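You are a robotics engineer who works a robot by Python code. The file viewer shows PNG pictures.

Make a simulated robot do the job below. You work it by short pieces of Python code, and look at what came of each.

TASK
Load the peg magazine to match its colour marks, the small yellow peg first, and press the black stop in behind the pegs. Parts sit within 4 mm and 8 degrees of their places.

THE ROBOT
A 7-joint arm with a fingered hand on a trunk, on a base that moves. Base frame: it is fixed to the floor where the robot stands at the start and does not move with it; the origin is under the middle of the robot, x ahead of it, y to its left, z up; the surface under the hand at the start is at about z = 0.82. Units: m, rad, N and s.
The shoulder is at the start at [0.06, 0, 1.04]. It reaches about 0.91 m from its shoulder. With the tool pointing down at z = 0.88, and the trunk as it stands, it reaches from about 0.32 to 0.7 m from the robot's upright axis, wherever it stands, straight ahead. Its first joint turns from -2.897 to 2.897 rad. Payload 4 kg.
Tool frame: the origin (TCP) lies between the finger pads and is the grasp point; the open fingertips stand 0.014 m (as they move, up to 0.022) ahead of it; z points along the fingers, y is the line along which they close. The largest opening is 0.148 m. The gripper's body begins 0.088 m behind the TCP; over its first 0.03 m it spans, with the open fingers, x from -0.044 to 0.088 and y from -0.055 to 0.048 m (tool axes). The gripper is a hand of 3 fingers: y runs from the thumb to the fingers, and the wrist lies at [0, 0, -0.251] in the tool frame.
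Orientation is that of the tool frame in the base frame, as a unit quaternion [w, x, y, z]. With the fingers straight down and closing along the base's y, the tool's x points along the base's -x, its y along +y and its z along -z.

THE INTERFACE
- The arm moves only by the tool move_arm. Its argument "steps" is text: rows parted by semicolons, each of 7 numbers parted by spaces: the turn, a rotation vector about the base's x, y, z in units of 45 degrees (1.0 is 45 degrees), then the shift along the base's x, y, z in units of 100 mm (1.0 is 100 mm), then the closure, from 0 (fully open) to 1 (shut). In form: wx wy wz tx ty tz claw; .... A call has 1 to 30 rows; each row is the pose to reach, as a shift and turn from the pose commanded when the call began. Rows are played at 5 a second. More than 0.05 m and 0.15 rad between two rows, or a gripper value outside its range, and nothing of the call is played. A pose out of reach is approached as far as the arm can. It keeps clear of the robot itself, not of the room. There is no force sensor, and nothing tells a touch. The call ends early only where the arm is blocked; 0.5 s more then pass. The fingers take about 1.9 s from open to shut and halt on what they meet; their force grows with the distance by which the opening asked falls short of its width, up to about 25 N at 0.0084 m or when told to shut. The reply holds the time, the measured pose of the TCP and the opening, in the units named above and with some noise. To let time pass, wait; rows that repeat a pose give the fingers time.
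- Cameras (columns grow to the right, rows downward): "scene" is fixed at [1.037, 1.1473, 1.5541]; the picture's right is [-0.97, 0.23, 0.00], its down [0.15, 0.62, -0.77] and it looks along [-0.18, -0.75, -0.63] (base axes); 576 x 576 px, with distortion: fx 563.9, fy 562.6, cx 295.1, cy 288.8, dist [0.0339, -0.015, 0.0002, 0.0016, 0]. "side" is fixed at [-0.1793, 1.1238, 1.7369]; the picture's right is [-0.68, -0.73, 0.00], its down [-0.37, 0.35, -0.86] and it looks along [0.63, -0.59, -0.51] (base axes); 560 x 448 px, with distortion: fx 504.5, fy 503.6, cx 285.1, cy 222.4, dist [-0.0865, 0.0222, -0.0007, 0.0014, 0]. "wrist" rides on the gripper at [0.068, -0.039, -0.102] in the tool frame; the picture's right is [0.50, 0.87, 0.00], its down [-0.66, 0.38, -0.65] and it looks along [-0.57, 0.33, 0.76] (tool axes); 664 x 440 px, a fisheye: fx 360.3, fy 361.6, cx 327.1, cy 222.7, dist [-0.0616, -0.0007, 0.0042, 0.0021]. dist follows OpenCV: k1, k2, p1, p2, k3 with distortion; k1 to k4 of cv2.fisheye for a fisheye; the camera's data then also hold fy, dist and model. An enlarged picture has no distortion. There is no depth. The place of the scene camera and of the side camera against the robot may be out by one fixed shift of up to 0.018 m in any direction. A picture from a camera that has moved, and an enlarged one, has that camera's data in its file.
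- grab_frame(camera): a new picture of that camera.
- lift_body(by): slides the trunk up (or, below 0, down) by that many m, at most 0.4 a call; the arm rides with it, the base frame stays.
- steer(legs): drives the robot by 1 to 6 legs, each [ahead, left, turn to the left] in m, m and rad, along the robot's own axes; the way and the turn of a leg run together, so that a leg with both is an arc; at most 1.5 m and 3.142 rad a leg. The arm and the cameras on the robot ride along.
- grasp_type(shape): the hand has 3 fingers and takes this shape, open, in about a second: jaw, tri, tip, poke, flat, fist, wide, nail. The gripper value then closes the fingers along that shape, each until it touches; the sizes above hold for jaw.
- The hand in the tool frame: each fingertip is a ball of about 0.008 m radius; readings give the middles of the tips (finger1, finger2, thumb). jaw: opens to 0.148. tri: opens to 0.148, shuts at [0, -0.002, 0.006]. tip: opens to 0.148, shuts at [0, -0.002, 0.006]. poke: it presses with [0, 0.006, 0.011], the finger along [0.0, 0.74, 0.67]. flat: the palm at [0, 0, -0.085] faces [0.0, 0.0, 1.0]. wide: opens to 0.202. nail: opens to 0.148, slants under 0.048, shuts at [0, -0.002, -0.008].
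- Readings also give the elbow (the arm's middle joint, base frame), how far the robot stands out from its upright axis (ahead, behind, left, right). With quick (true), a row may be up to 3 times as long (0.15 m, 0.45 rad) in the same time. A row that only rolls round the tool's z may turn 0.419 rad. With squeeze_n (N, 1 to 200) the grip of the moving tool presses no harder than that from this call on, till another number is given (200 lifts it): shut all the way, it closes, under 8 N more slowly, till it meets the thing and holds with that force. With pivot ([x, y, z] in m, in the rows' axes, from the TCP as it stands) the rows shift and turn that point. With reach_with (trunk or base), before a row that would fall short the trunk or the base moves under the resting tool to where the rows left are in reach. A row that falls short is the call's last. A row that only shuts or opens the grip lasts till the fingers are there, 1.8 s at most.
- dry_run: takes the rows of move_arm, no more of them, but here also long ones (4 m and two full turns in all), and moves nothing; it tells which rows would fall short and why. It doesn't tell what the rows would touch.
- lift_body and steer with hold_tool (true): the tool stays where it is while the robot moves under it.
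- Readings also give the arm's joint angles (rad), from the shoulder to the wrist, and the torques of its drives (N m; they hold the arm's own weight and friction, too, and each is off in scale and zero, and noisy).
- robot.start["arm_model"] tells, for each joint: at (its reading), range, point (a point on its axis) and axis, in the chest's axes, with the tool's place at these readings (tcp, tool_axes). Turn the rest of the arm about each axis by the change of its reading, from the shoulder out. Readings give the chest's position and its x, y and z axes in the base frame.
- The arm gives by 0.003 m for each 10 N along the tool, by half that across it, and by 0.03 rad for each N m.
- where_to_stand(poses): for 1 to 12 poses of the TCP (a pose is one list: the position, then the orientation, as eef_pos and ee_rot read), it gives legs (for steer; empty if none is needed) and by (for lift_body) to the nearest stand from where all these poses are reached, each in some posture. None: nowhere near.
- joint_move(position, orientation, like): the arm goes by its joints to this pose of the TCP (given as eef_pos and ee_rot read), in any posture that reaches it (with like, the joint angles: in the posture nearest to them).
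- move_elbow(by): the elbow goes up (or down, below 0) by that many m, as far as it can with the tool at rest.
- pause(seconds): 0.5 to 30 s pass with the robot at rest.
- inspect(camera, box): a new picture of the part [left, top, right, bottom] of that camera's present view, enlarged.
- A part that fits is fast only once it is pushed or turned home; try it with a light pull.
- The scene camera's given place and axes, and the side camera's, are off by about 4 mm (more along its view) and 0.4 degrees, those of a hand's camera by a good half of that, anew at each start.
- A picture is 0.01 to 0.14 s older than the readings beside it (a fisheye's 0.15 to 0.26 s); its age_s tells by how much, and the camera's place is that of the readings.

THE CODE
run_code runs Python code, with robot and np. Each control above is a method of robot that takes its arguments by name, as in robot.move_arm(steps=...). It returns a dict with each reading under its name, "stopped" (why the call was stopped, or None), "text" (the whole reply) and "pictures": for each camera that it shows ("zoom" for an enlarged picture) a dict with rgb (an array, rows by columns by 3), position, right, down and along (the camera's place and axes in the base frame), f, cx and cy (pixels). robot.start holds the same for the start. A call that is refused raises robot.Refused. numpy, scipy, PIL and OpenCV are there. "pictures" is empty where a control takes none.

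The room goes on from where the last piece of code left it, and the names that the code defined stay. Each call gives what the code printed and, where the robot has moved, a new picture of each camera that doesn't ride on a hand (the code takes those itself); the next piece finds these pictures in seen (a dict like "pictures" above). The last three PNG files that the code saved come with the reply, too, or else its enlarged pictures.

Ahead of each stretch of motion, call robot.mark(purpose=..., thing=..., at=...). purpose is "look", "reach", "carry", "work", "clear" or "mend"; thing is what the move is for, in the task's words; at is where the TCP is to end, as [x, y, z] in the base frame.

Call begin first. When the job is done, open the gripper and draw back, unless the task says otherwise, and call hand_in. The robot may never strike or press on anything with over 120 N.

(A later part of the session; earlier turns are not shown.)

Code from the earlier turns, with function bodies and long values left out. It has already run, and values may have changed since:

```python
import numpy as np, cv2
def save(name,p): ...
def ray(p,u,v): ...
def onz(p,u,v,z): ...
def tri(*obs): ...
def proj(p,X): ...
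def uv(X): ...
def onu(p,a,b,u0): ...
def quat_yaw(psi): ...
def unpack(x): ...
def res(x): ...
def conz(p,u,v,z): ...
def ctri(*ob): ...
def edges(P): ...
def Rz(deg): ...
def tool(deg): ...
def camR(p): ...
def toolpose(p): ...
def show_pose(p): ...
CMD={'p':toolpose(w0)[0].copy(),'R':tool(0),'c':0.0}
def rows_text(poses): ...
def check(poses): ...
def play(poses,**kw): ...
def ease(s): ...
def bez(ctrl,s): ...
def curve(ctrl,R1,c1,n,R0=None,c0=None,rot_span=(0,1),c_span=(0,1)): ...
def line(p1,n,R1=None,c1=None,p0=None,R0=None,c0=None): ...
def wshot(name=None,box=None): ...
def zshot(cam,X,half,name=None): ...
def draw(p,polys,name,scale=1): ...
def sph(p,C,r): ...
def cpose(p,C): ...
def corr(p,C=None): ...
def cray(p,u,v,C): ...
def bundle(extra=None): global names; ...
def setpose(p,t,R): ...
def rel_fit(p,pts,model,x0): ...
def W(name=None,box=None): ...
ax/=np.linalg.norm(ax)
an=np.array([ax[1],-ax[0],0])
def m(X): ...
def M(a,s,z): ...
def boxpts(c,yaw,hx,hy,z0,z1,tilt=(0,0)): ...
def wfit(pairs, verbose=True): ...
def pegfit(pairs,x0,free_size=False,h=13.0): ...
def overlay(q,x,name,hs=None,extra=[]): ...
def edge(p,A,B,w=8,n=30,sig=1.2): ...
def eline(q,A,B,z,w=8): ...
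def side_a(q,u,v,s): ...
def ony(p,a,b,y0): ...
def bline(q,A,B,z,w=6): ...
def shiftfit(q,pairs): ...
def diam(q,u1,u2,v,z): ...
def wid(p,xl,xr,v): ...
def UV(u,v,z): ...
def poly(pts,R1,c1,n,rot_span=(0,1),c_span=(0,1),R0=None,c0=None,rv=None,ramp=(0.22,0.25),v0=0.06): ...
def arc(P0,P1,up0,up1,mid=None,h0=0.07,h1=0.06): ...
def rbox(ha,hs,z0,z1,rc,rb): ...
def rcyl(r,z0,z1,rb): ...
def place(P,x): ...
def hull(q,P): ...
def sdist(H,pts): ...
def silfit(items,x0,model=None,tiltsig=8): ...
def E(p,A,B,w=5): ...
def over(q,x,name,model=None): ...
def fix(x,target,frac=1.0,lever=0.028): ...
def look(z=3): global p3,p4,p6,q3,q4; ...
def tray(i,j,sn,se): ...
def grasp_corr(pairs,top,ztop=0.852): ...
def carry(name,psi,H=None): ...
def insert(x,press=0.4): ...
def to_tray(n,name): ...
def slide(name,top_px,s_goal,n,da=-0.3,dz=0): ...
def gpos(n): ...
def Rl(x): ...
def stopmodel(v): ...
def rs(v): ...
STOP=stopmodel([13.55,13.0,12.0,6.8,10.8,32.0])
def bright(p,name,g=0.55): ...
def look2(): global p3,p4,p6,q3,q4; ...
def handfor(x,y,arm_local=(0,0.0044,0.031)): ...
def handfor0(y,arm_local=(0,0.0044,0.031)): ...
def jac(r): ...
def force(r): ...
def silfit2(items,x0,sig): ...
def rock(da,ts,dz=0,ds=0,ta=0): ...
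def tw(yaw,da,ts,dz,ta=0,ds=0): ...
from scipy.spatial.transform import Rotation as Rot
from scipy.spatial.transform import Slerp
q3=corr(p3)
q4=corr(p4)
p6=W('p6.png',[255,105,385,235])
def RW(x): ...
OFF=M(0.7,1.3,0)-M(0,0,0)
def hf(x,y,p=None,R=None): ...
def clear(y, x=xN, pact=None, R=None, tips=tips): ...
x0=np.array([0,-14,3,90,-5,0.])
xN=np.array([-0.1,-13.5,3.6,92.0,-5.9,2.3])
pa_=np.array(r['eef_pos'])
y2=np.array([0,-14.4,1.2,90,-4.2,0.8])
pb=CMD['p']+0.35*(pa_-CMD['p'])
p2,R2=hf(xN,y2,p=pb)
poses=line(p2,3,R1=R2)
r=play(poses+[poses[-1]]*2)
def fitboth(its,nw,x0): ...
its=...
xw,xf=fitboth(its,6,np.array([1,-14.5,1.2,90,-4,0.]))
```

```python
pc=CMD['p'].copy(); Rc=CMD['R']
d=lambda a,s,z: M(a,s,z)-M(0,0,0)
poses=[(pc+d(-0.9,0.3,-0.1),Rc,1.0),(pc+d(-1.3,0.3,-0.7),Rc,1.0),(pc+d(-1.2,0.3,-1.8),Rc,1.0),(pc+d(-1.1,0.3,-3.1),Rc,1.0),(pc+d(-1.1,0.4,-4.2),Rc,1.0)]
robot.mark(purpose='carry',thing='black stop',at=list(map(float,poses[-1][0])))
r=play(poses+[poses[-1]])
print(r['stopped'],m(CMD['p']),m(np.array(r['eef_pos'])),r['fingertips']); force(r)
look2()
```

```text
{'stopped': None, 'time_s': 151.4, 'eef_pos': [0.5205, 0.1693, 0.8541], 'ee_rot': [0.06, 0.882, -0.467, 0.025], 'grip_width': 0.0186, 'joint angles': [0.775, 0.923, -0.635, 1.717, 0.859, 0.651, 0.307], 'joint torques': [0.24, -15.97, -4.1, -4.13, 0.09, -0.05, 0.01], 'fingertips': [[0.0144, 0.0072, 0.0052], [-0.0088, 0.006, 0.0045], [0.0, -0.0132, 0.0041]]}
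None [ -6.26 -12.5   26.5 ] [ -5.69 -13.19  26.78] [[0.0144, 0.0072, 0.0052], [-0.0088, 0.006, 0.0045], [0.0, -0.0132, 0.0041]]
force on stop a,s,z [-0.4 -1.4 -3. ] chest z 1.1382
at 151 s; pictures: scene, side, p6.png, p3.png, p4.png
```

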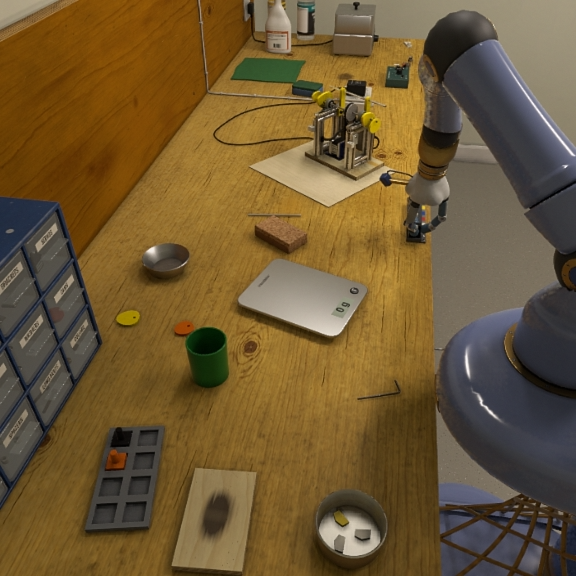

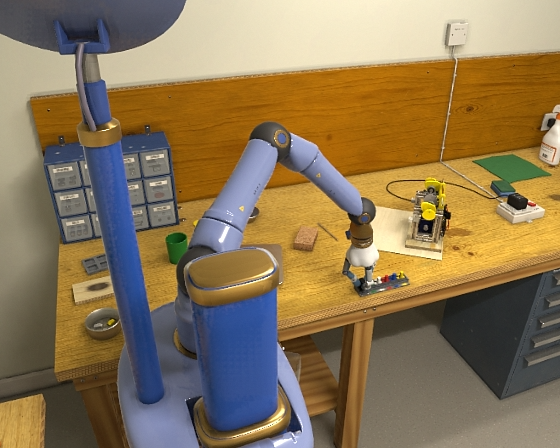

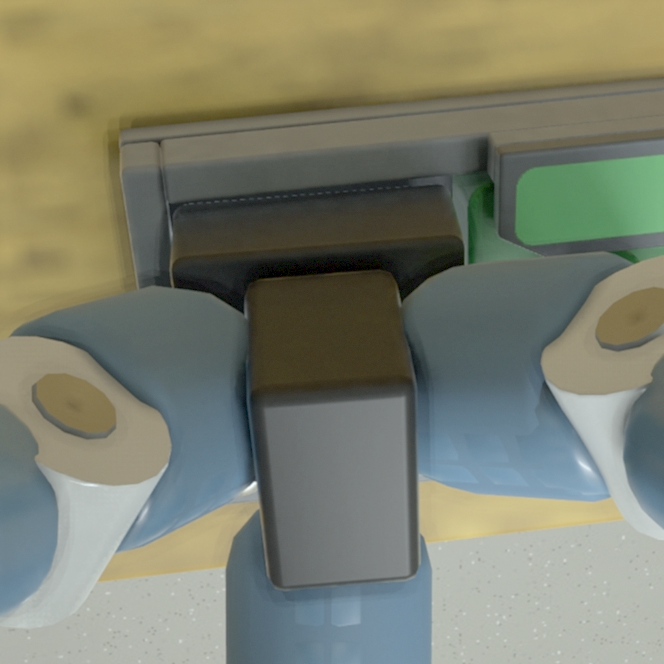

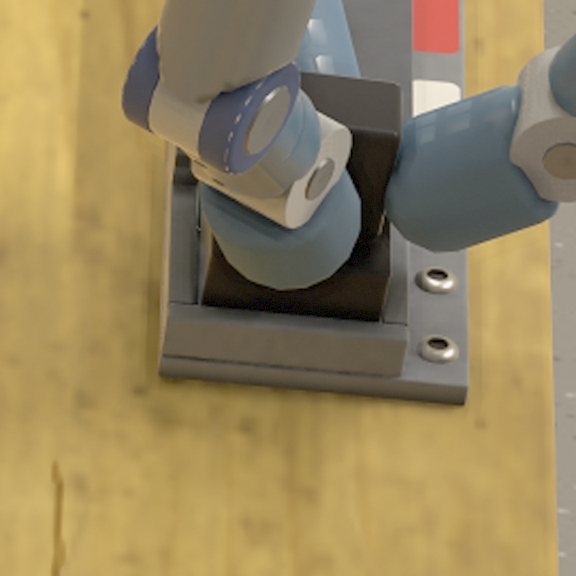

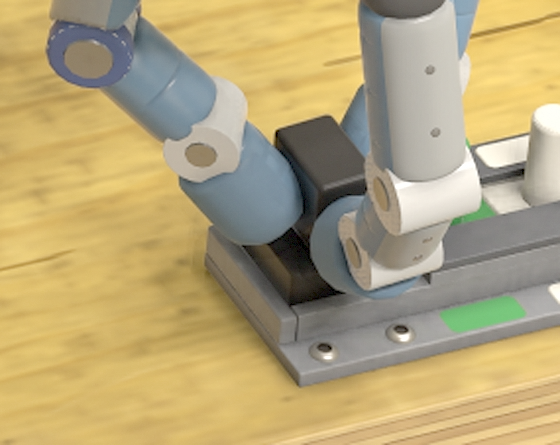

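```python
its=[(p6,'b',E(p6,(172,230),(172,280),3)),(p6,'b',E(p6,(456,208),(464,236),3)),
     (p6,'f',E(p6,(283,589),(405,580),3)),(p6,'f',E(p6,(418,485),(420,560),3)),(p6,'f',E(p6,(262,535),(267,572),3)),
     (q3,'b',E(q3,(389,270),(383,310),3)),(q3,'b',E(q3,(211,250),(202,298),3)),(q3,'f',E(q3,(308,72),(390,81),3)),(q3,'f',E(q3,(401,90),(401,118),2)),
     (q4,'f',E(q4,(281,129),(322,116),3)),(q4,'f',E(q4,(333,119),(360,147),3)),(q4,'f',E(q4,(275,135),(275,146),2))]
x0=np.array([0,-14.3,-2.3,89.5,-4,0.])
xf=silfit2(its[5:],x0,np.array([5,5,5,1.5,1.5,1.5]))
print(xf)
xf=np.array(xf)
over(q3,xf,'o3.png',STOP); over(q4,xf,'o4.png',STOP)
print(clear(xf,x=xf,pact=np.array(r['eef_pos'])+OFF,tips=np.array(r['fingertips'])))
pk=zshot('side',M(0,-30,15),0.025,'pk.png'); bright(pk,'pk.png')
```

```text
[ -1.27 -14.43  -2.26  86.22  -5.41   0.53] [0.13 0.5  0.11 0.57 1.   0.35] [-0.11 -0.46 -0.47 -0.    0.05 -0.06 -0.2   0.32 -0.07  0.2  -0.51  0.41 -0.12 -0.  ]
[ -1.2749 -14.4342  -2.2608  86.2232  -5.4056   0.5256]
[(np.float64(8.6), array([  3.3, -26.3,  23.7])), (np.float64(27.5), array([-15.4, -12.7,  21.9])), (np.float64(35.0), array([ 2.4, -1.4, 21.6]))]
at 151 s; pictures: o3.png, o4.png, pk.png
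```

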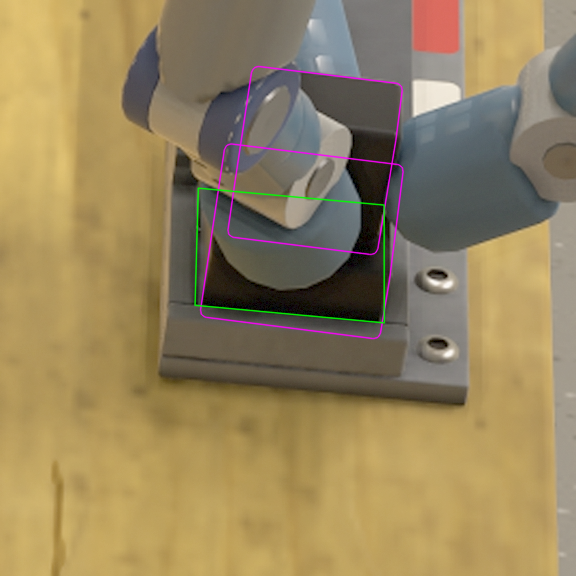

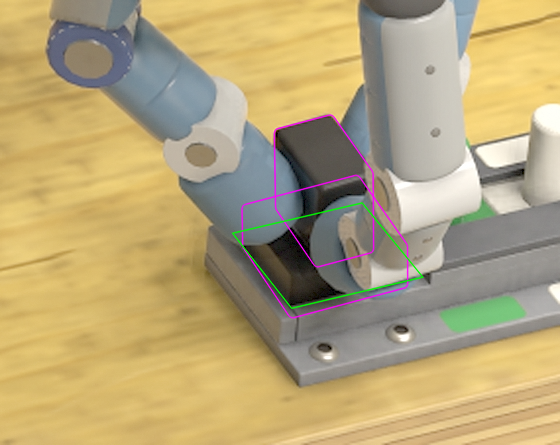

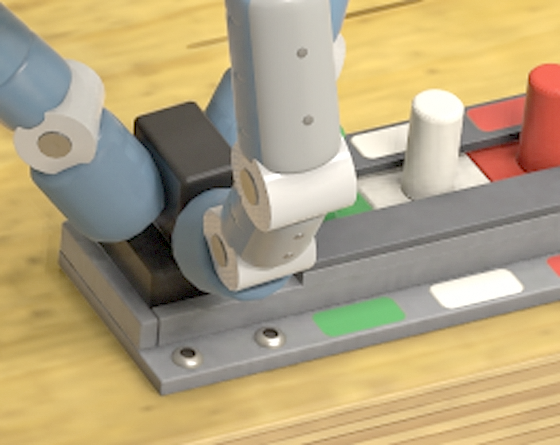

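```python
pc=CMD['p'].copy(); Rc=CMD['R']
pA=M(-0.7,-18.6,34.5); RA=tool(-202.85)
sl=Slerp([0,1],Rot.concatenate([Rc,RA]))
poses=[(pc,Rc,0.87),(pc+d(0.8,0.3,2.0),Rc,0.855),(pc+d(2.5,0,5.0),sl(0.05),0.81),(pc+d(4.2,-1,7.2),sl(0.22),0.77)]
pq=poses[-1][0]
for t,u in zip([0.44,0.66,0.87,1.0],[0.3,0.62,0.88,1]):
    poses.append((pq+(pA-pq)*u,sl(t),0.76))
print(check(poses))
robot.mark(purpose='reach',thing='black stop',at=list(map(float,pA)))
r=play(poses+[poses[-1]])
print(r['stopped'],m(CMD['p']),m(np.array(r['eef_pos'])),r['fingertips']); force(r)
look2()
```

```text
[np.float64(0.0034612136599753603), 0.13005080577331]
{'stopped': None, 'time_s': 153.5, 'eef_pos': [0.5244, 0.1623, 0.8609], 'ee_rot': [-0.001, 0.98, -0.2, -0.001], 'grip_width': 0.0357, 'joint angles': [0.845, 0.967, -0.583, 1.532, 0.649, 0.845, -0.063], 'joint torques': [0.31, -17.2, -3.79, -4.46, 0.09, 0.04, 0.03], 'fingertips': [[0.0214, 0.0136, 0.0065], [-0.0222, 0.0127, 0.0061], [-0.0003, -0.0248, 0.0061]]}
None [ -0.7 -18.6  34.5] [  0.62 -18.13  33.58] [[0.0214, 0.0136, 0.0065], [-0.0222, 0.0127, 0.0061], [-0.0003, -0.0248, 0.0061]]
force on stop a,s,z [-0.1 -0.5 -0.4] chest z 1.1392
at 154 s; pictures: scene, side, p6.png, p3.png, p4.png
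```

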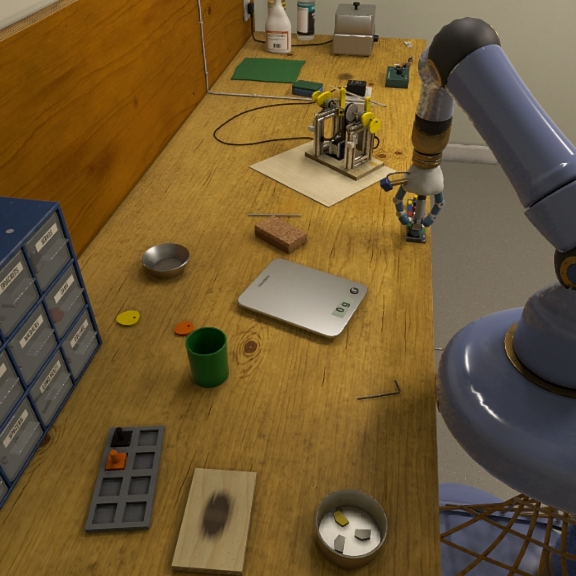

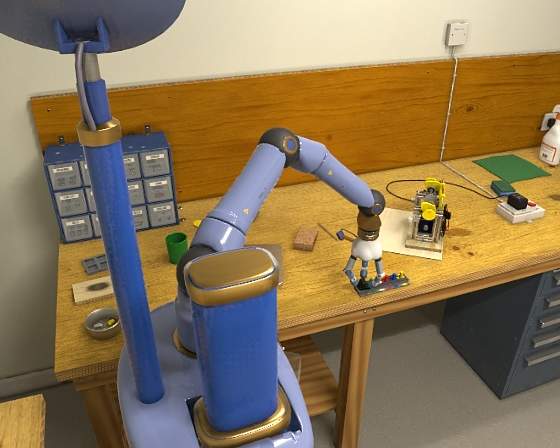

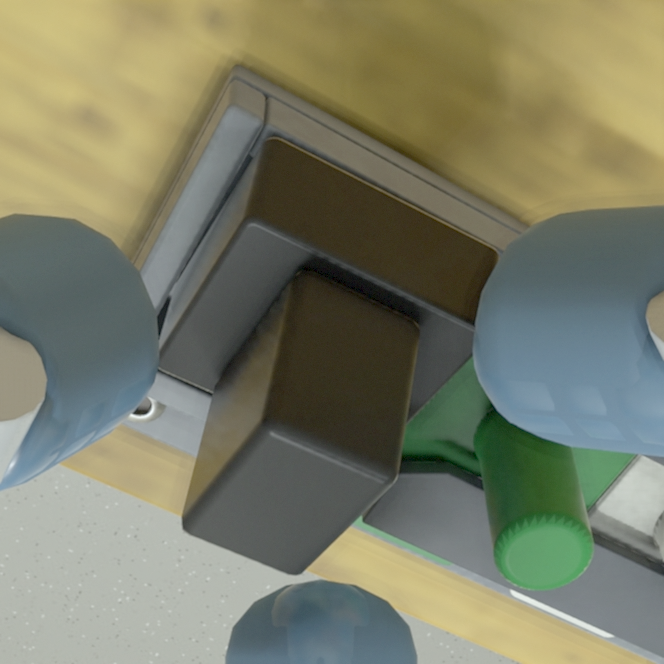

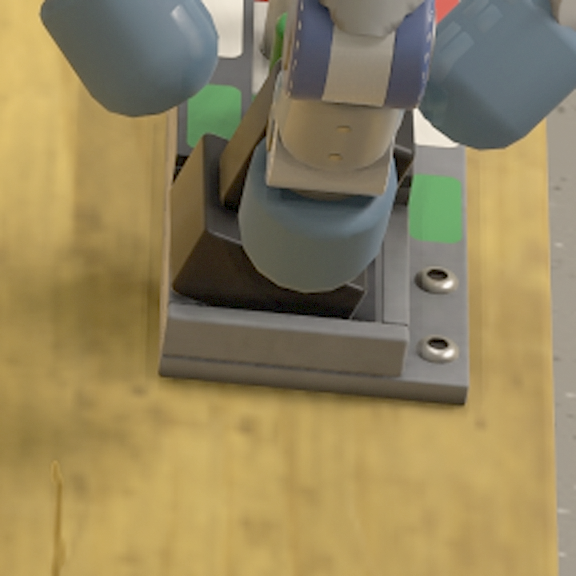

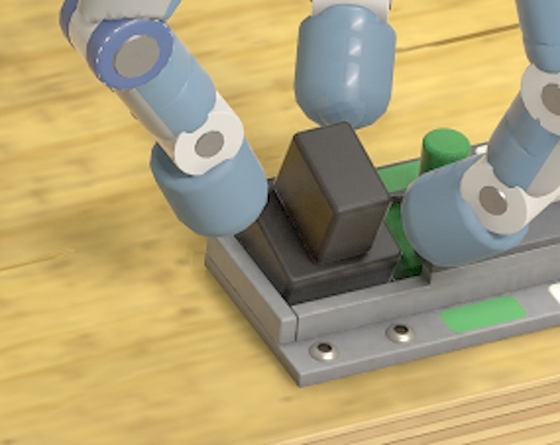

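```python
its=[(p6,'b',E(p6,(285,141),(485,247),3)),(p6,'b',E(p6,(165,372),(205,390),3)),(p6,'b',E(p6,(464,364),(420,408),3)),
     (p6,'f',E(p6,(192,536),(288,572),3)),(p6,'f',E(p6,(308,566),(388,488),3)),(p6,'f',E(p6,(196,455),(184,515),3)),
     (q3,'b',E(q3,(180,294),(205,304),2)),(q3,'b',E(q3,(362,294),(353,315),2)),(q3,'b',E(q3,(200,143),(177,182),2)),(q3,'f',E(q3,(270,70),(226,145),3)),
     (q4,'f',E(q4,(302,132),(338,121),3)),(q4,'f',E(q4,(353,130),(387,195),3)),(q4,'f',E(q4,(292,140),(276,180),2)),(q4,'b',E(q4,(242,240),(284,297),3)),(q4,'b',E(q4,(399,258),(393,274),2))]
xw=np.array(silfit(its[:6],np.array([4,-14.3,-3,90,0,-15.]),model=STOP,tiltsig=30))
xf=np.array(silfit(its[6:],np.array([4,-14.3,-3,90,0,-15.]),model=STOP,tiltsig=30))
over(p6,xw,'o6.png',STOP); over(q3,xf,'o3.png',STOP); over(q4,xf,'o4.png',STOP)
cs=np.array([[sa*13.55,ss*13,z] for z in (0,12) for sa in (-1,1) for ss in (-1,1)])
print(np.round([m(P) for P in place(cs,xf)],1))
```

```text
rough edge (399, 258) (393, 274) 0.91
a,s,z,yaw,tilt_a,tilt_s [  4.57 -15.27   3.04  90.93   0.78 -16.88] sd [0.25 0.19 0.38 0.53 0.4  0.74] res mm [-0.1   0.11  0.22 -0.09  0.17 -0.   -0.07 -0.13 -0.09  0.07  0.06  0.09]
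a,s,z,yaw,tilt_a,tilt_s [  5.52 -14.77  -2.58  91.96  -1.12 -18.88] sd [0.09 0.11 0.11 0.37 0.35 0.28] res mm [ 0.06  0.06 -0.46 -0.23 -0.48 -0.47  0.05  0.02 -0.08 -0.38 -0.04 -0.31 -0.27  0.03  0.49 -1.59 -0.52 -0.51]
[[ 18.2 -27.8   2. ]
 [ -6.4 -28.8  -6.4]
 [ 17.4  -0.7   1.2]
 [ -7.2  -1.7  -7.2]
 [ 14.3 -27.6  13.4]
 [-10.3 -28.6   5. ]
 [ 13.5  -0.5  12.6]
 [-11.   -1.5   4.2]]
at 154 s; pictures: o6.png, o3.png, o4.png
```

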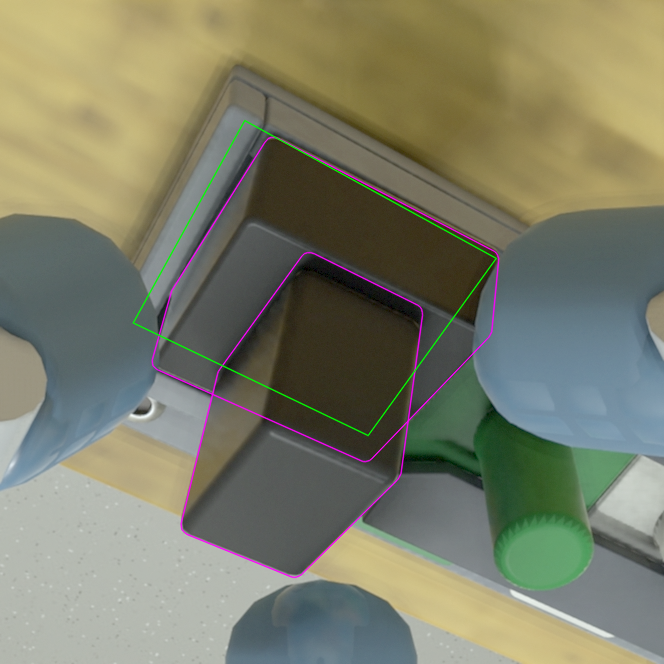

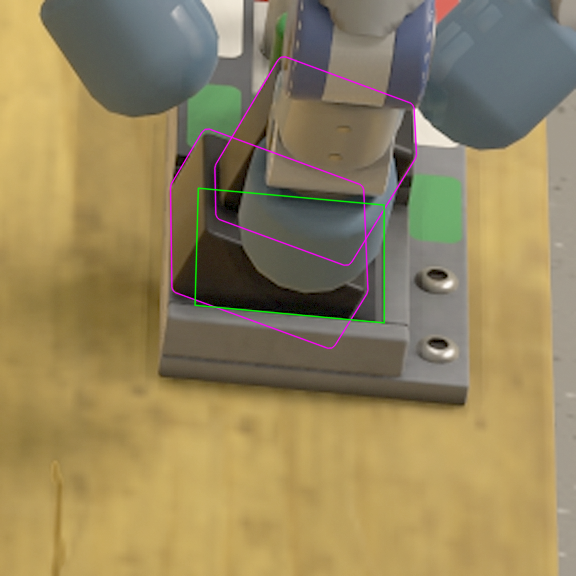

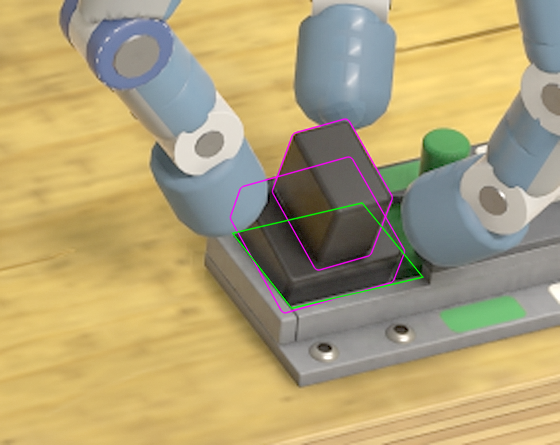

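```python
RA=tool(-202.85)
path=[(-1.0,-17.0,34.5,0.70),(-1.6,-12.0,33.0,0.66),(-2.0,-6.0,29.5,0.66),(-2.2,-1.5,24.5,0.66),(-2.3,0.4,19.8,0.66),(-3.2,0.6,17.6,0.66),(-5.0,0.6,17.2,0.66),(-6.7,0.6,17.1,0.66),(-8.0,0.6,17.0,0.66)]
poses=[(M(a,s,z),RA,c) for a,s,z,c in path]
robot.mark(purpose='mend',thing='black stop',at=list(map(float,poses[-1][0])))
r=play(poses+[poses[-1]])
print(r['stopped'],m(CMD['p']),m(np.array(r['eef_pos'])),r['fingertips']); force(r)
look2()
```

```text
{'stopped': None, 'time_s': 155.6, 'eef_pos': [0.5261, 0.1816, 0.843], 'ee_rot': [0.0, 0.98, -0.198, -0.001], 'grip_width': 0.0508, 'joint angles': [0.845, 0.955, -0.555, 1.62, 0.668, 0.768, -0.106], 'joint torques': [0.29, -17.0, -3.66, -4.15, 0.03, 0.06, -0.01], 'fingertips': [[0.0288, 0.0159, 0.0062], [-0.0281, 0.0161, 0.006], [0.0, -0.0327, 0.006]]}
None [-8.   0.6 17. ] [-5.31  0.32 15.68] [[0.0288, 0.0159, 0.0062], [-0.0281, 0.0161, 0.006], [0.0, -0.0327, 0.006]]
force on stop a,s,z [-0.2 -0.1 -0.7] chest z 1.1392
at 156 s; pictures: scene, side, p6.png, p3.png, p4.png
```

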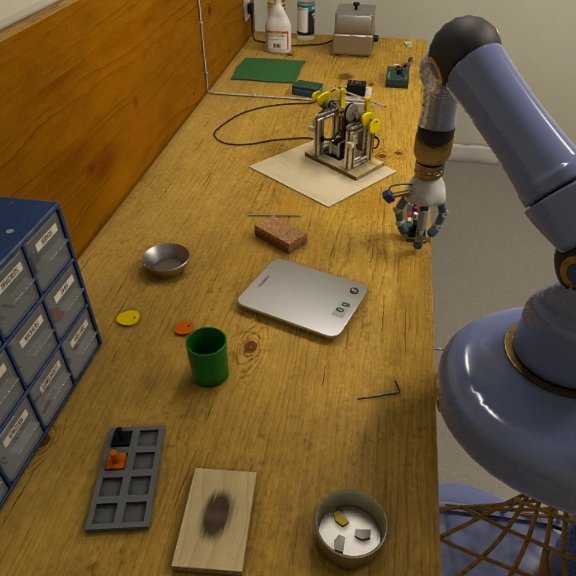

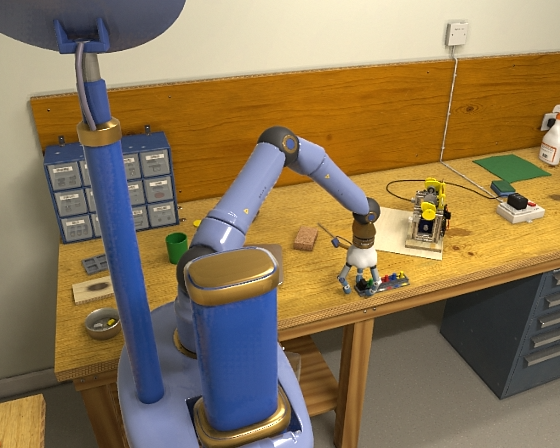

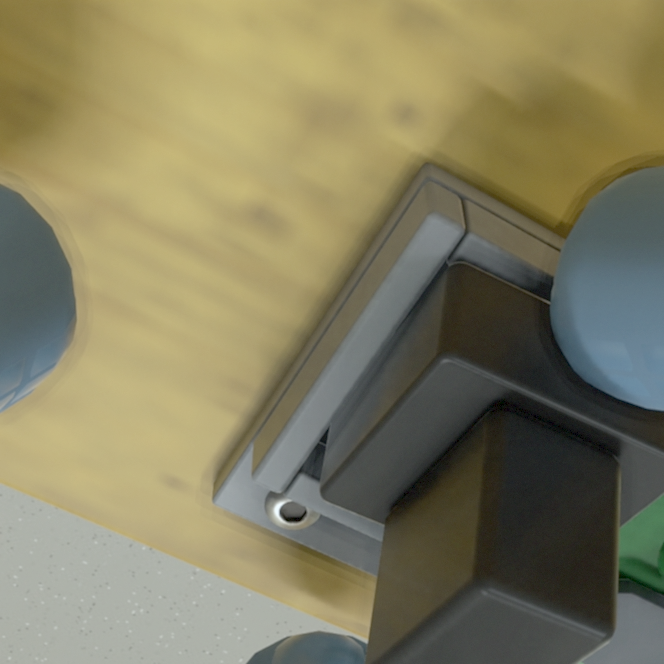

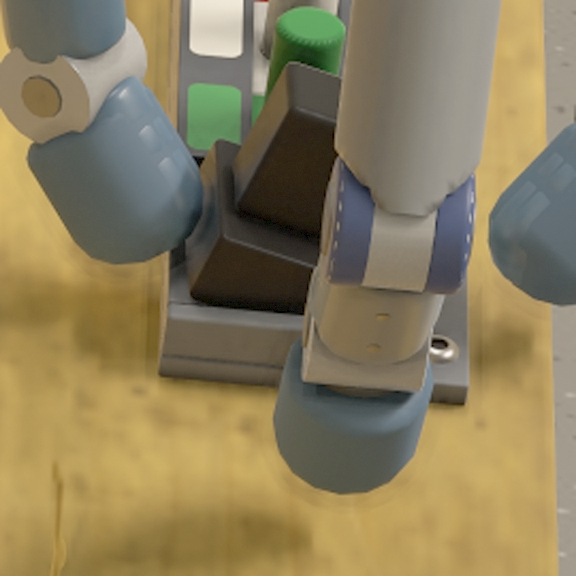

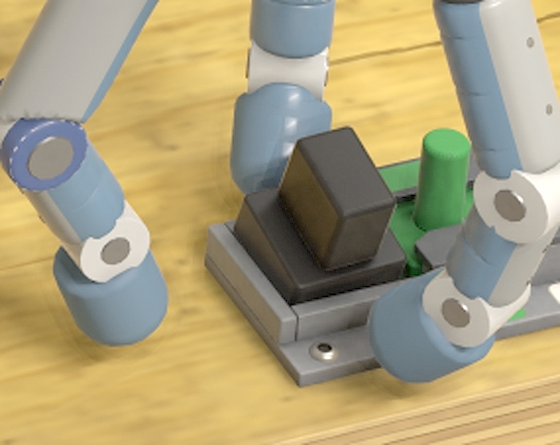

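```python
poses=[(M(a,s,z),RA,0.66) for a,s,z in [(-8.9,0.6,17.2),(-9.8,0.6,17.2)]]
robot.mark(purpose='mend',thing='black stop',at=list(map(float,poses[-1][0])))
r=play(poses+[poses[-1]])
print(r['stopped'],m(CMD['p']),m(np.array(r['eef_pos'])),r['fingertips']); force(r)
look2()
```

```text
{'stopped': None, 'time_s': 156.5, 'eef_pos': [0.524, 0.1838, 0.8452], 'ee_rot': [0.0, 0.98, -0.198, -0.001], 'grip_width': 0.0511, 'joint angles': [0.846, 0.951, -0.555, 1.625, 0.668, 0.764, -0.11], 'joint torques': [0.65, -16.95, -3.94, -4.02, -0.08, 0.07, 0.0], 'fingertips': [[0.0303, 0.016, 0.0062], [-0.0281, 0.0161, 0.006], [0.0, -0.0327, 0.006]]}
None [-9.8  0.6 17.2] [-8.1   1.53 17.88] [[0.0303, 0.016, 0.0062], [-0.0281, 0.0161, 0.006], [0.0, -0.0327, 0.006]]
force on stop a,s,z [-0.9 -0.1 -0.6] chest z 1.1392
at 157 s; pictures: scene, side, p6.png, p3.png, p4.png
```

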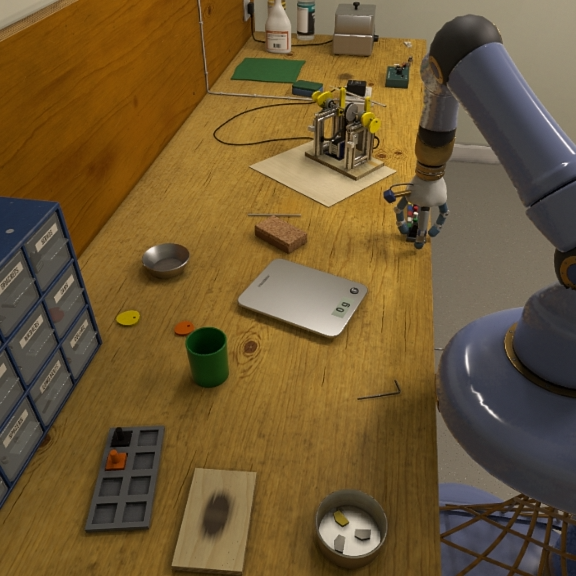

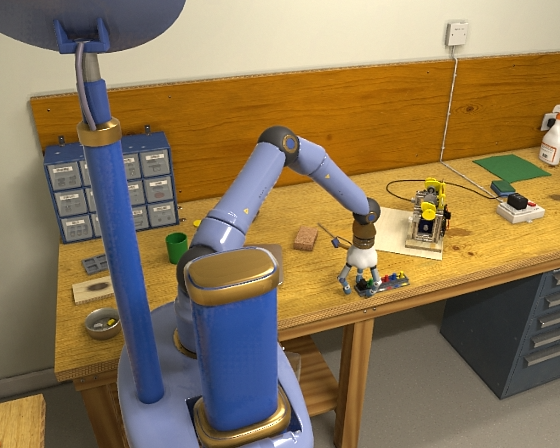

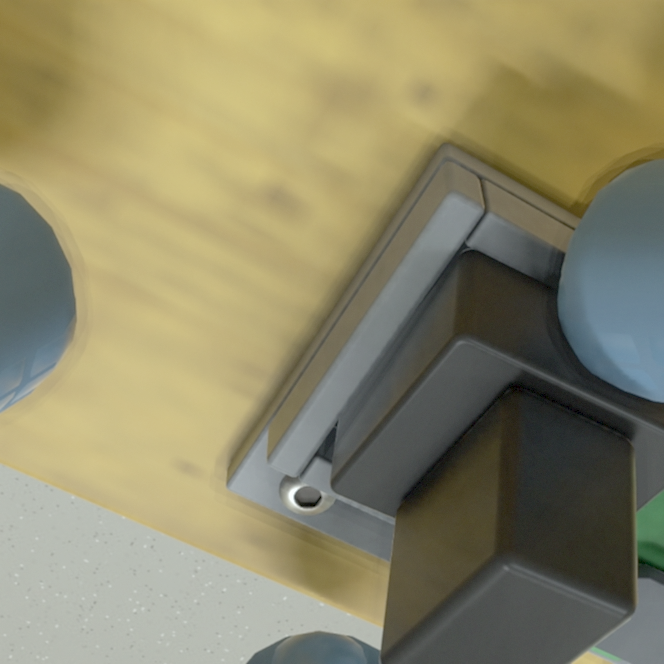

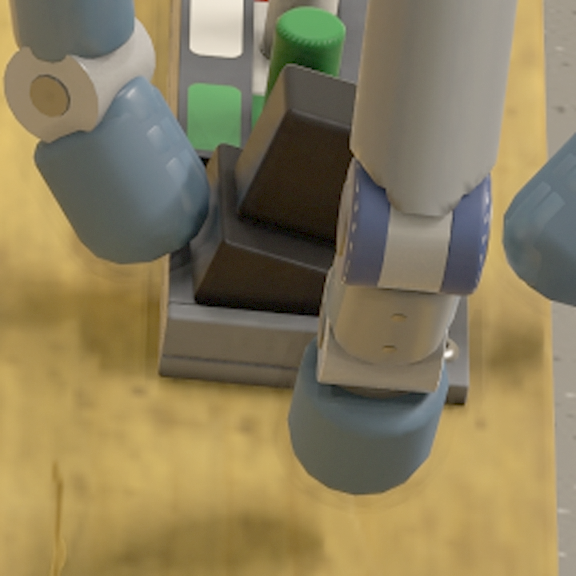

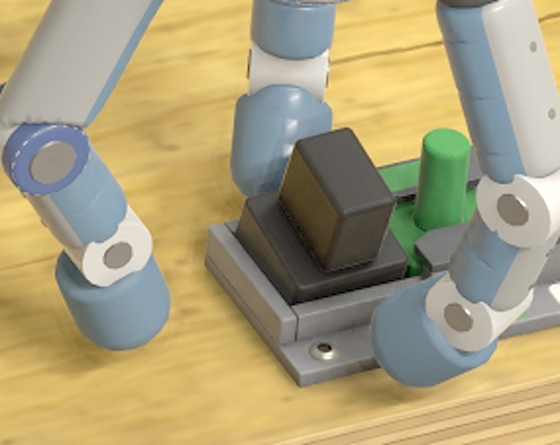

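```python
poses=[(M(a,s,z),RA,0.66) for a,s,z in [(-8.6,0.6,16.7),(-6.6,0.6,16.7),(-4.2,0.2,18.5),(-2.4,-3,24.5),(-1.3,-9,31),(-0.8,-14,34.5)]]
robot.mark(purpose='reach',thing='black stop',at=list(map(float,poses[-1][0])))
r=play(poses+[poses[-1]])
print(r['stopped'],m(CMD['p']),m(np.array(r['eef_pos'])),r['fingertips']); force(r)
look2()
```

```text
{'stopped': None, 'time_s': 158.1, 'eef_pos': [0.5258, 0.1675, 0.8604], 'ee_rot': [0.0, 0.98, -0.198, -0.001], 'grip_width': 0.0507, 'joint angles': [0.843, 0.956, -0.576, 1.552, 0.644, 0.833, -0.07], 'joint torques': [0.31, -17.01, -3.61, -4.23, 0.06, 0.0, -0.05], 'fingertips': [[0.0282, 0.0176, 0.0055], [-0.0281, 0.0161, 0.006], [0.0, -0.0327, 0.006]]}
None [ -0.8 -14.   34.5] [ -0.11 -12.8   33.08] [[0.0282, 0.0176, 0.0055], [-0.0281, 0.0161, 0.006], [0.0, -0.0327, 0.006]]
force on stop a,s,z [-0.1 -0.3 -0.8] chest z 1.1392
at 158 s; pictures: scene, side, p6.png, p3.png, p4.png
```

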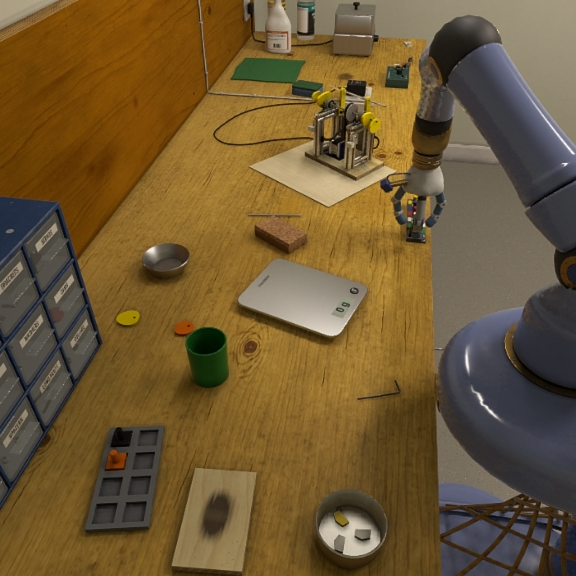

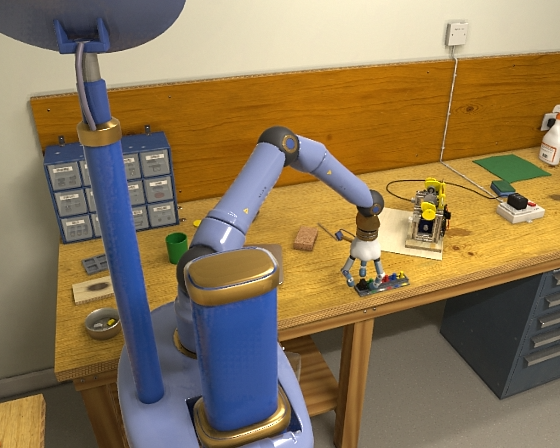

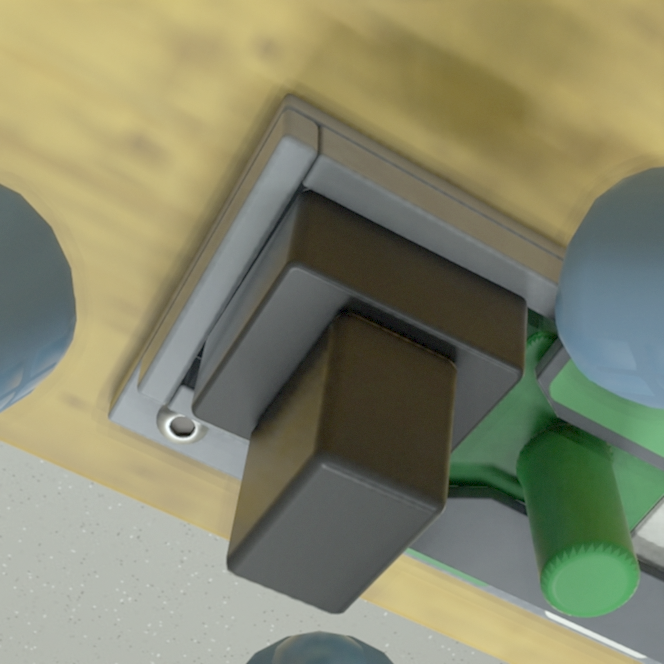

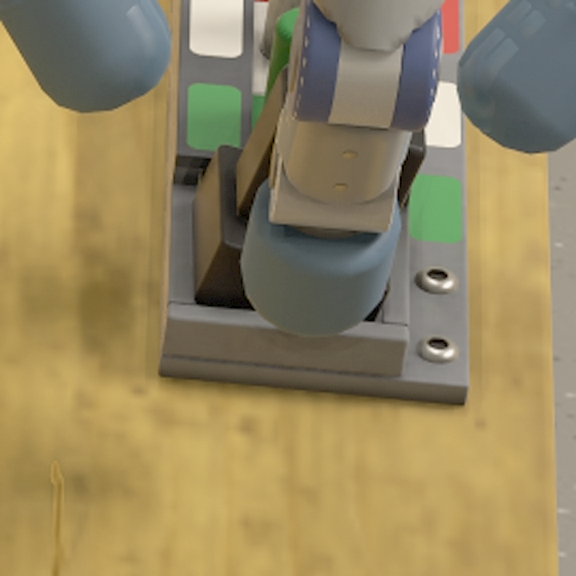

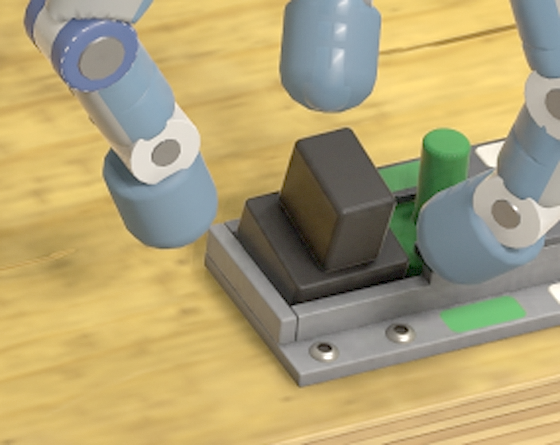

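```python
its=[(p6,'b',E(p6,(526,305),(524,360),2)),(p6,'b',E(p6,(200,421),(244,439),3)),(p6,'b',E(p6,(515,385),(460,445),3)),
     (p6,'f',E(p6,(236,575),(328,614),3)),(p6,'f',E(p6,(348,607),(436,519),3)),(p6,'f',E(p6,(241,490),(228,555),3)),
     (q3,'b',E(q3,(196,195),(195,290),2)),(q3,'b',E(q3,(216,152),(199,180),2)),(q3,'f',E(q3,(280,80),(244,155),3)),(q3,'f',E(q3,(423,160),(404,198),2)),
     (q4,'f',E(q4,(304,137),(342,127),3)),(q4,'f',E(q4,(356,136),(390,197),3)),(q4,'f',E(q4,(294,146),(281,183),2)),(q4,'b',E(q4,(243,243),(286,298),3)),(q4,'b',E(q4,(245,203),(239,228),2))]
xw=np.array(silfit(its[:6],np.array([1,-14.3,-3,90,0,-15.]),model=STOP,tiltsig=30))
xf=np.array(silfit(its[6:],np.array([1,-14.3,-3,90,0,-15.]),model=STOP,tiltsig=30))
over(p6,xw,'o6.png',STOP); over(q3,xf,'o3.png',STOP); over(q4,xf,'o4.png',STOP)
print(np.round([m(P) for P in place(cs,xf)],1))
```

```text
rough edge (216, 152) (199, 180) 0.73
a,s,z,yaw,tilt_a,tilt_s [  0.66 -17.07   2.43  91.47  -0.24 -13.09] sd [0.46 0.36 0.67 0.68 0.38 0.9 ] res mm [ 0.08 -0.12  0.03 -0.02  0.07 -0.02 -0.01 -0.06  0.08 -0.01  0.08 -0.01]
a,s,z,yaw,tilt_a,tilt_s [  1.54 -15.13  -3.62  92.04  -1.88 -13.58] sd [0.09 0.12 0.14 0.35 0.33 0.25] res mm [-0.31  0.11 -0.32  0.2  -0.1   0.01 -0.15 -0.2  -0.02 -0.33  0.05 -0.39 -0.29  0.27  0.38 -1.22  0.18  0.39]
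[[ 14.6 -28.2  -0. ]
 [-10.7 -29.2  -6.1]
 [ 13.8  -1.1  -1.1]
 [-11.5  -2.1  -7.2]
 [ 11.8 -27.8  11.6]
 [-13.5 -28.8   5.6]
 [ 10.9  -0.7  10.5]
 [-14.3  -1.7   4.4]]
at 158 s; pictures: o6.png, o3.png, o4.png
```

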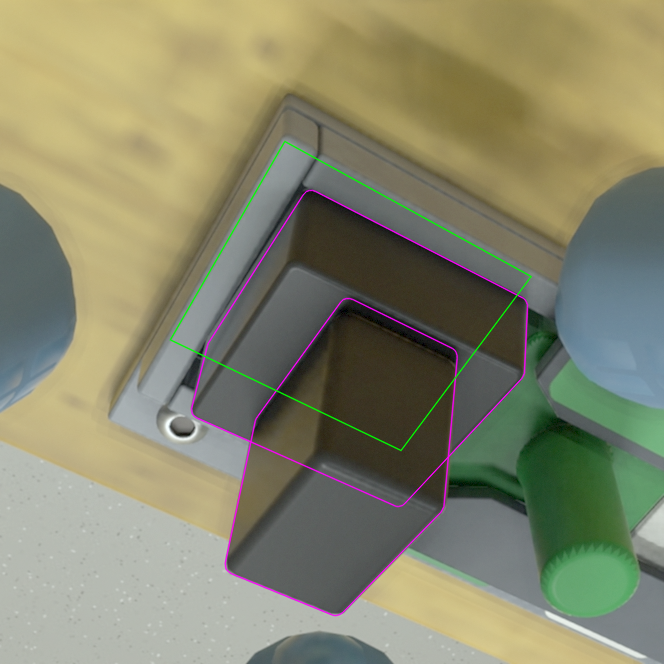

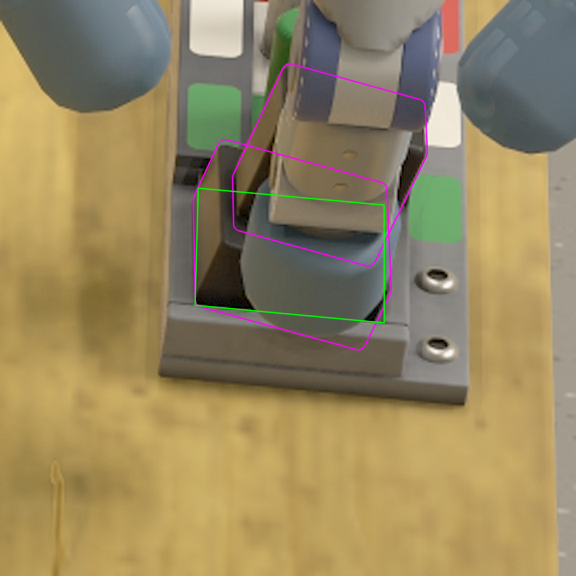

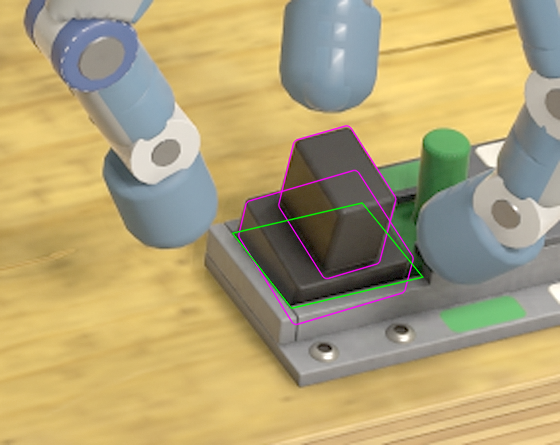

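```python
xT=np.array([1.2,-14.7,-3.6,90.5,0,-13.5]); xU=np.array([0,-14.4,-3.6,90,0,0])
def hand_at(x,off=(0,-3.0,31)):
    Rd=RW(x)*RW(np.array([0,0,0,90,0,0])).inv()
    return M(*x[:3])+Rd.apply(d(*off))-OFF, Rd*RA
pT,RT=hand_at(xT); print(m(pT),np.degrees((RT*RA.inv()).as_rotvec()), RT.apply([0,0,-1])@ax, RT.apply([0,0,-1])@an)
assert RT.apply([0,0,-1])@an<-0.2
p0=CMD['p'].copy(); sl=Slerp([0,1],Rot.concatenate([RA,RT]))
poses=[(p0+(pT-p0)*u,sl(t),c) for u,t,c in [(0.12,0.15,0.68),(0.4,0.45,0.71),(0.72,0.78,0.73),(0.93,0.96,0.75),(1,1,0.76)]]
poses+=[(pT,RT,0.79),(pT,RT,1.0),(pT,RT,1.0)]
print(check(poses))
robot.mark(purpose='reach',thing='black stop',at=list(map(float,pT)))
r=play(poses,squeeze_n=10)
print(r['stopped'],m(CMD['p']),m(np.array(r['eef_pos'])),r['fingertips']); force(r)
look2()
```

```text
[ -6.71 -19.    26.55] [ -5.2955 -12.4181   0.4977] -2.052535998861357e-17 -0.23344536385590534
[np.float64(0.003551165454046039), 0.07780748262273272]
{'stopped': None, 'time_s': 161.2, 'eef_pos': [0.5184, 0.1641, 0.8529], 'ee_rot': [0.023, 0.974, -0.193, 0.114], 'grip_width': 0.0193, 'joint angles': [1.072, 0.906, -0.394, 1.618, 0.815, 0.768, -0.353], 'joint torques': [0.23, -17.15, -2.38, -4.48, 0.14, 0.15, -0.01], 'fingertips': [[0.0113, 0.0077, 0.0048], [-0.0129, 0.0086, 0.0045], [0.0002, -0.0172, 0.0052]]}
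None [ -6.71 -19.    26.55] [ -5.61 -18.8   25.58] [[0.0113, 0.0077, 0.0048], [-0.0129, 0.0086, 0.0045], [0.0002, -0.0172, 0.0052]]
force on stop a,s,z [ 1.3 -0.2 -1. ] chest z 1.1392
at 161 s; pictures: scene, side, p6.png, p3.png, p4.png
```

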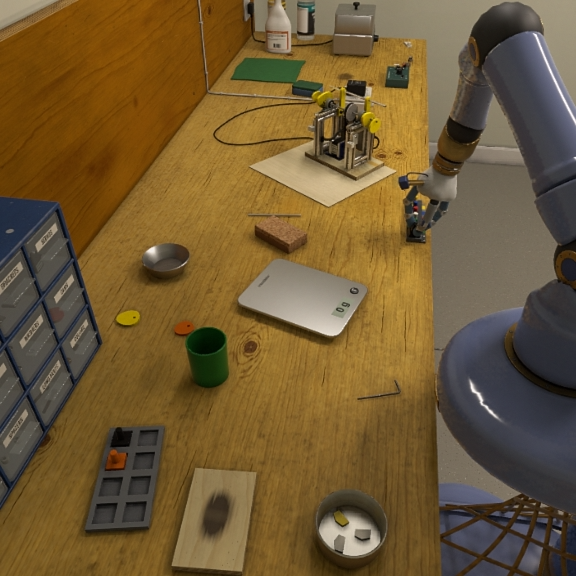

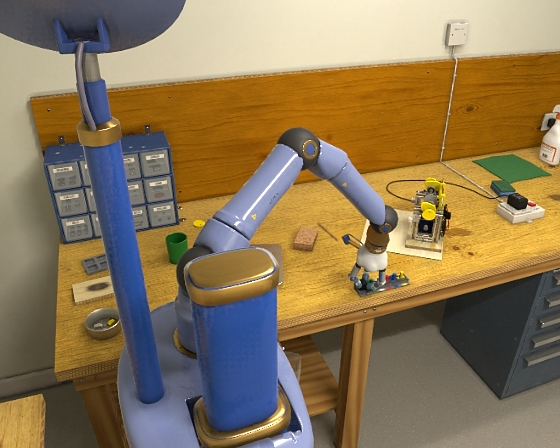

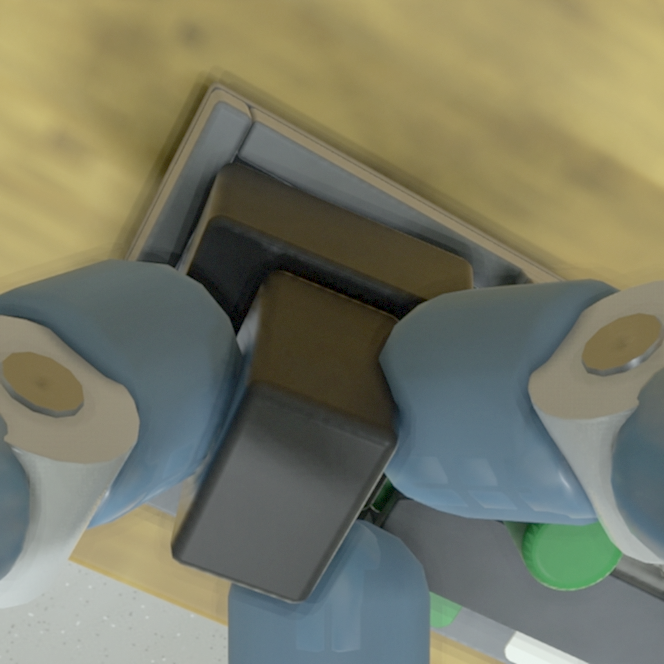

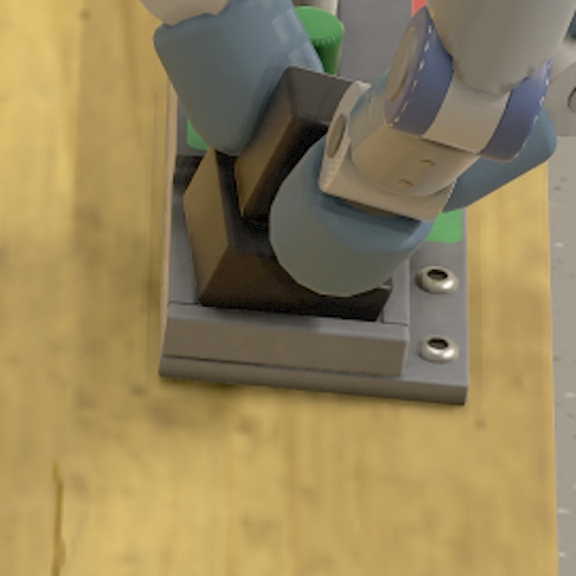

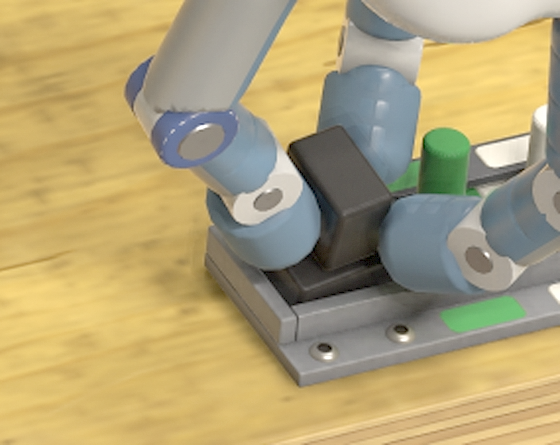

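```python
its=[(p6,'b',E(p6,(320,200),(460,253),2)),(p6,'b',E(p6,(215,180),(182,258),2)),
     (p6,'f',E(p6,(180,563),(228,581),3)),(p6,'f',E(p6,(310,594),(355,522),3)),(p6,'f',E(p6,(178,515),(172,548),2)),
     (q3,'b',E(q3,(185,215),(198,292),2)),(q3,'b',E(q3,(206,155),(186,198),2)),(q3,'f',E(q3,(284,78),(243,150),3)),(q3,'f',E(q3,(295,66),(345,79),2)),(q3,'b',E(q3,(390,294),(381,314),2)),
     (q4,'f',E(q4,(294,141),(333,126),3)),(q4,'f',E(q4,(346,134),(388,192),3)),(q4,'b',E(q4,(275,277),(289,298),2))]
xw=np.array(silfit(its[:5],np.array([1,-14.3,-3,94,0,-15.]),model=STOP,tiltsig=30))
xf=np.array(silfit(its[5:],np.array([1,-14.3,-3,94,0,-15.]),model=STOP,tiltsig=30))
over(p6,xw,'o6.png',STOP); over(q3,xf,'o3.png',STOP); over(q4,xf,'o4.png',STOP)
print(np.round([m(P) for P in place(cs,xf)],1))
```

```text
a,s,z,yaw,tilt_a,tilt_s [  1.86 -13.82   1.28  96.51  -0.14 -18.62] sd [0.18 0.16 0.98 0.55 0.83 1.71] res mm [-0.16  0.13 -0.04  0.04 -0.06 -0.02 -0.01  0.11 -0.11  0.21]
a,s,z,yaw,tilt_a,tilt_s [  2.16 -17.38  -2.92  96.51  -8.48 -15.48] sd [0.09 0.16 0.14 0.4  0.36 0.37] res mm [ 0.64 -0.26 -0.59  0.51 -0.18 -0.26  0.05 -0.17  0.01  0.27  0.61 -0.15  0.14 -0.26 -0.82  0.05]
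[[ 15.8 -29.    2.7]
 [ -9.1 -32.4  -3.8]
 [ 13.4  -2.4  -2.1]
 [-11.5  -5.8  -8.5]
 [ 12.7 -27.2  14.1]
 [-12.3 -30.6   7.7]
 [ 10.2  -0.6   9.4]
 [-14.7  -4.1   2.9]]
at 161 s; pictures: o6.png, o3.png, o4.png
```

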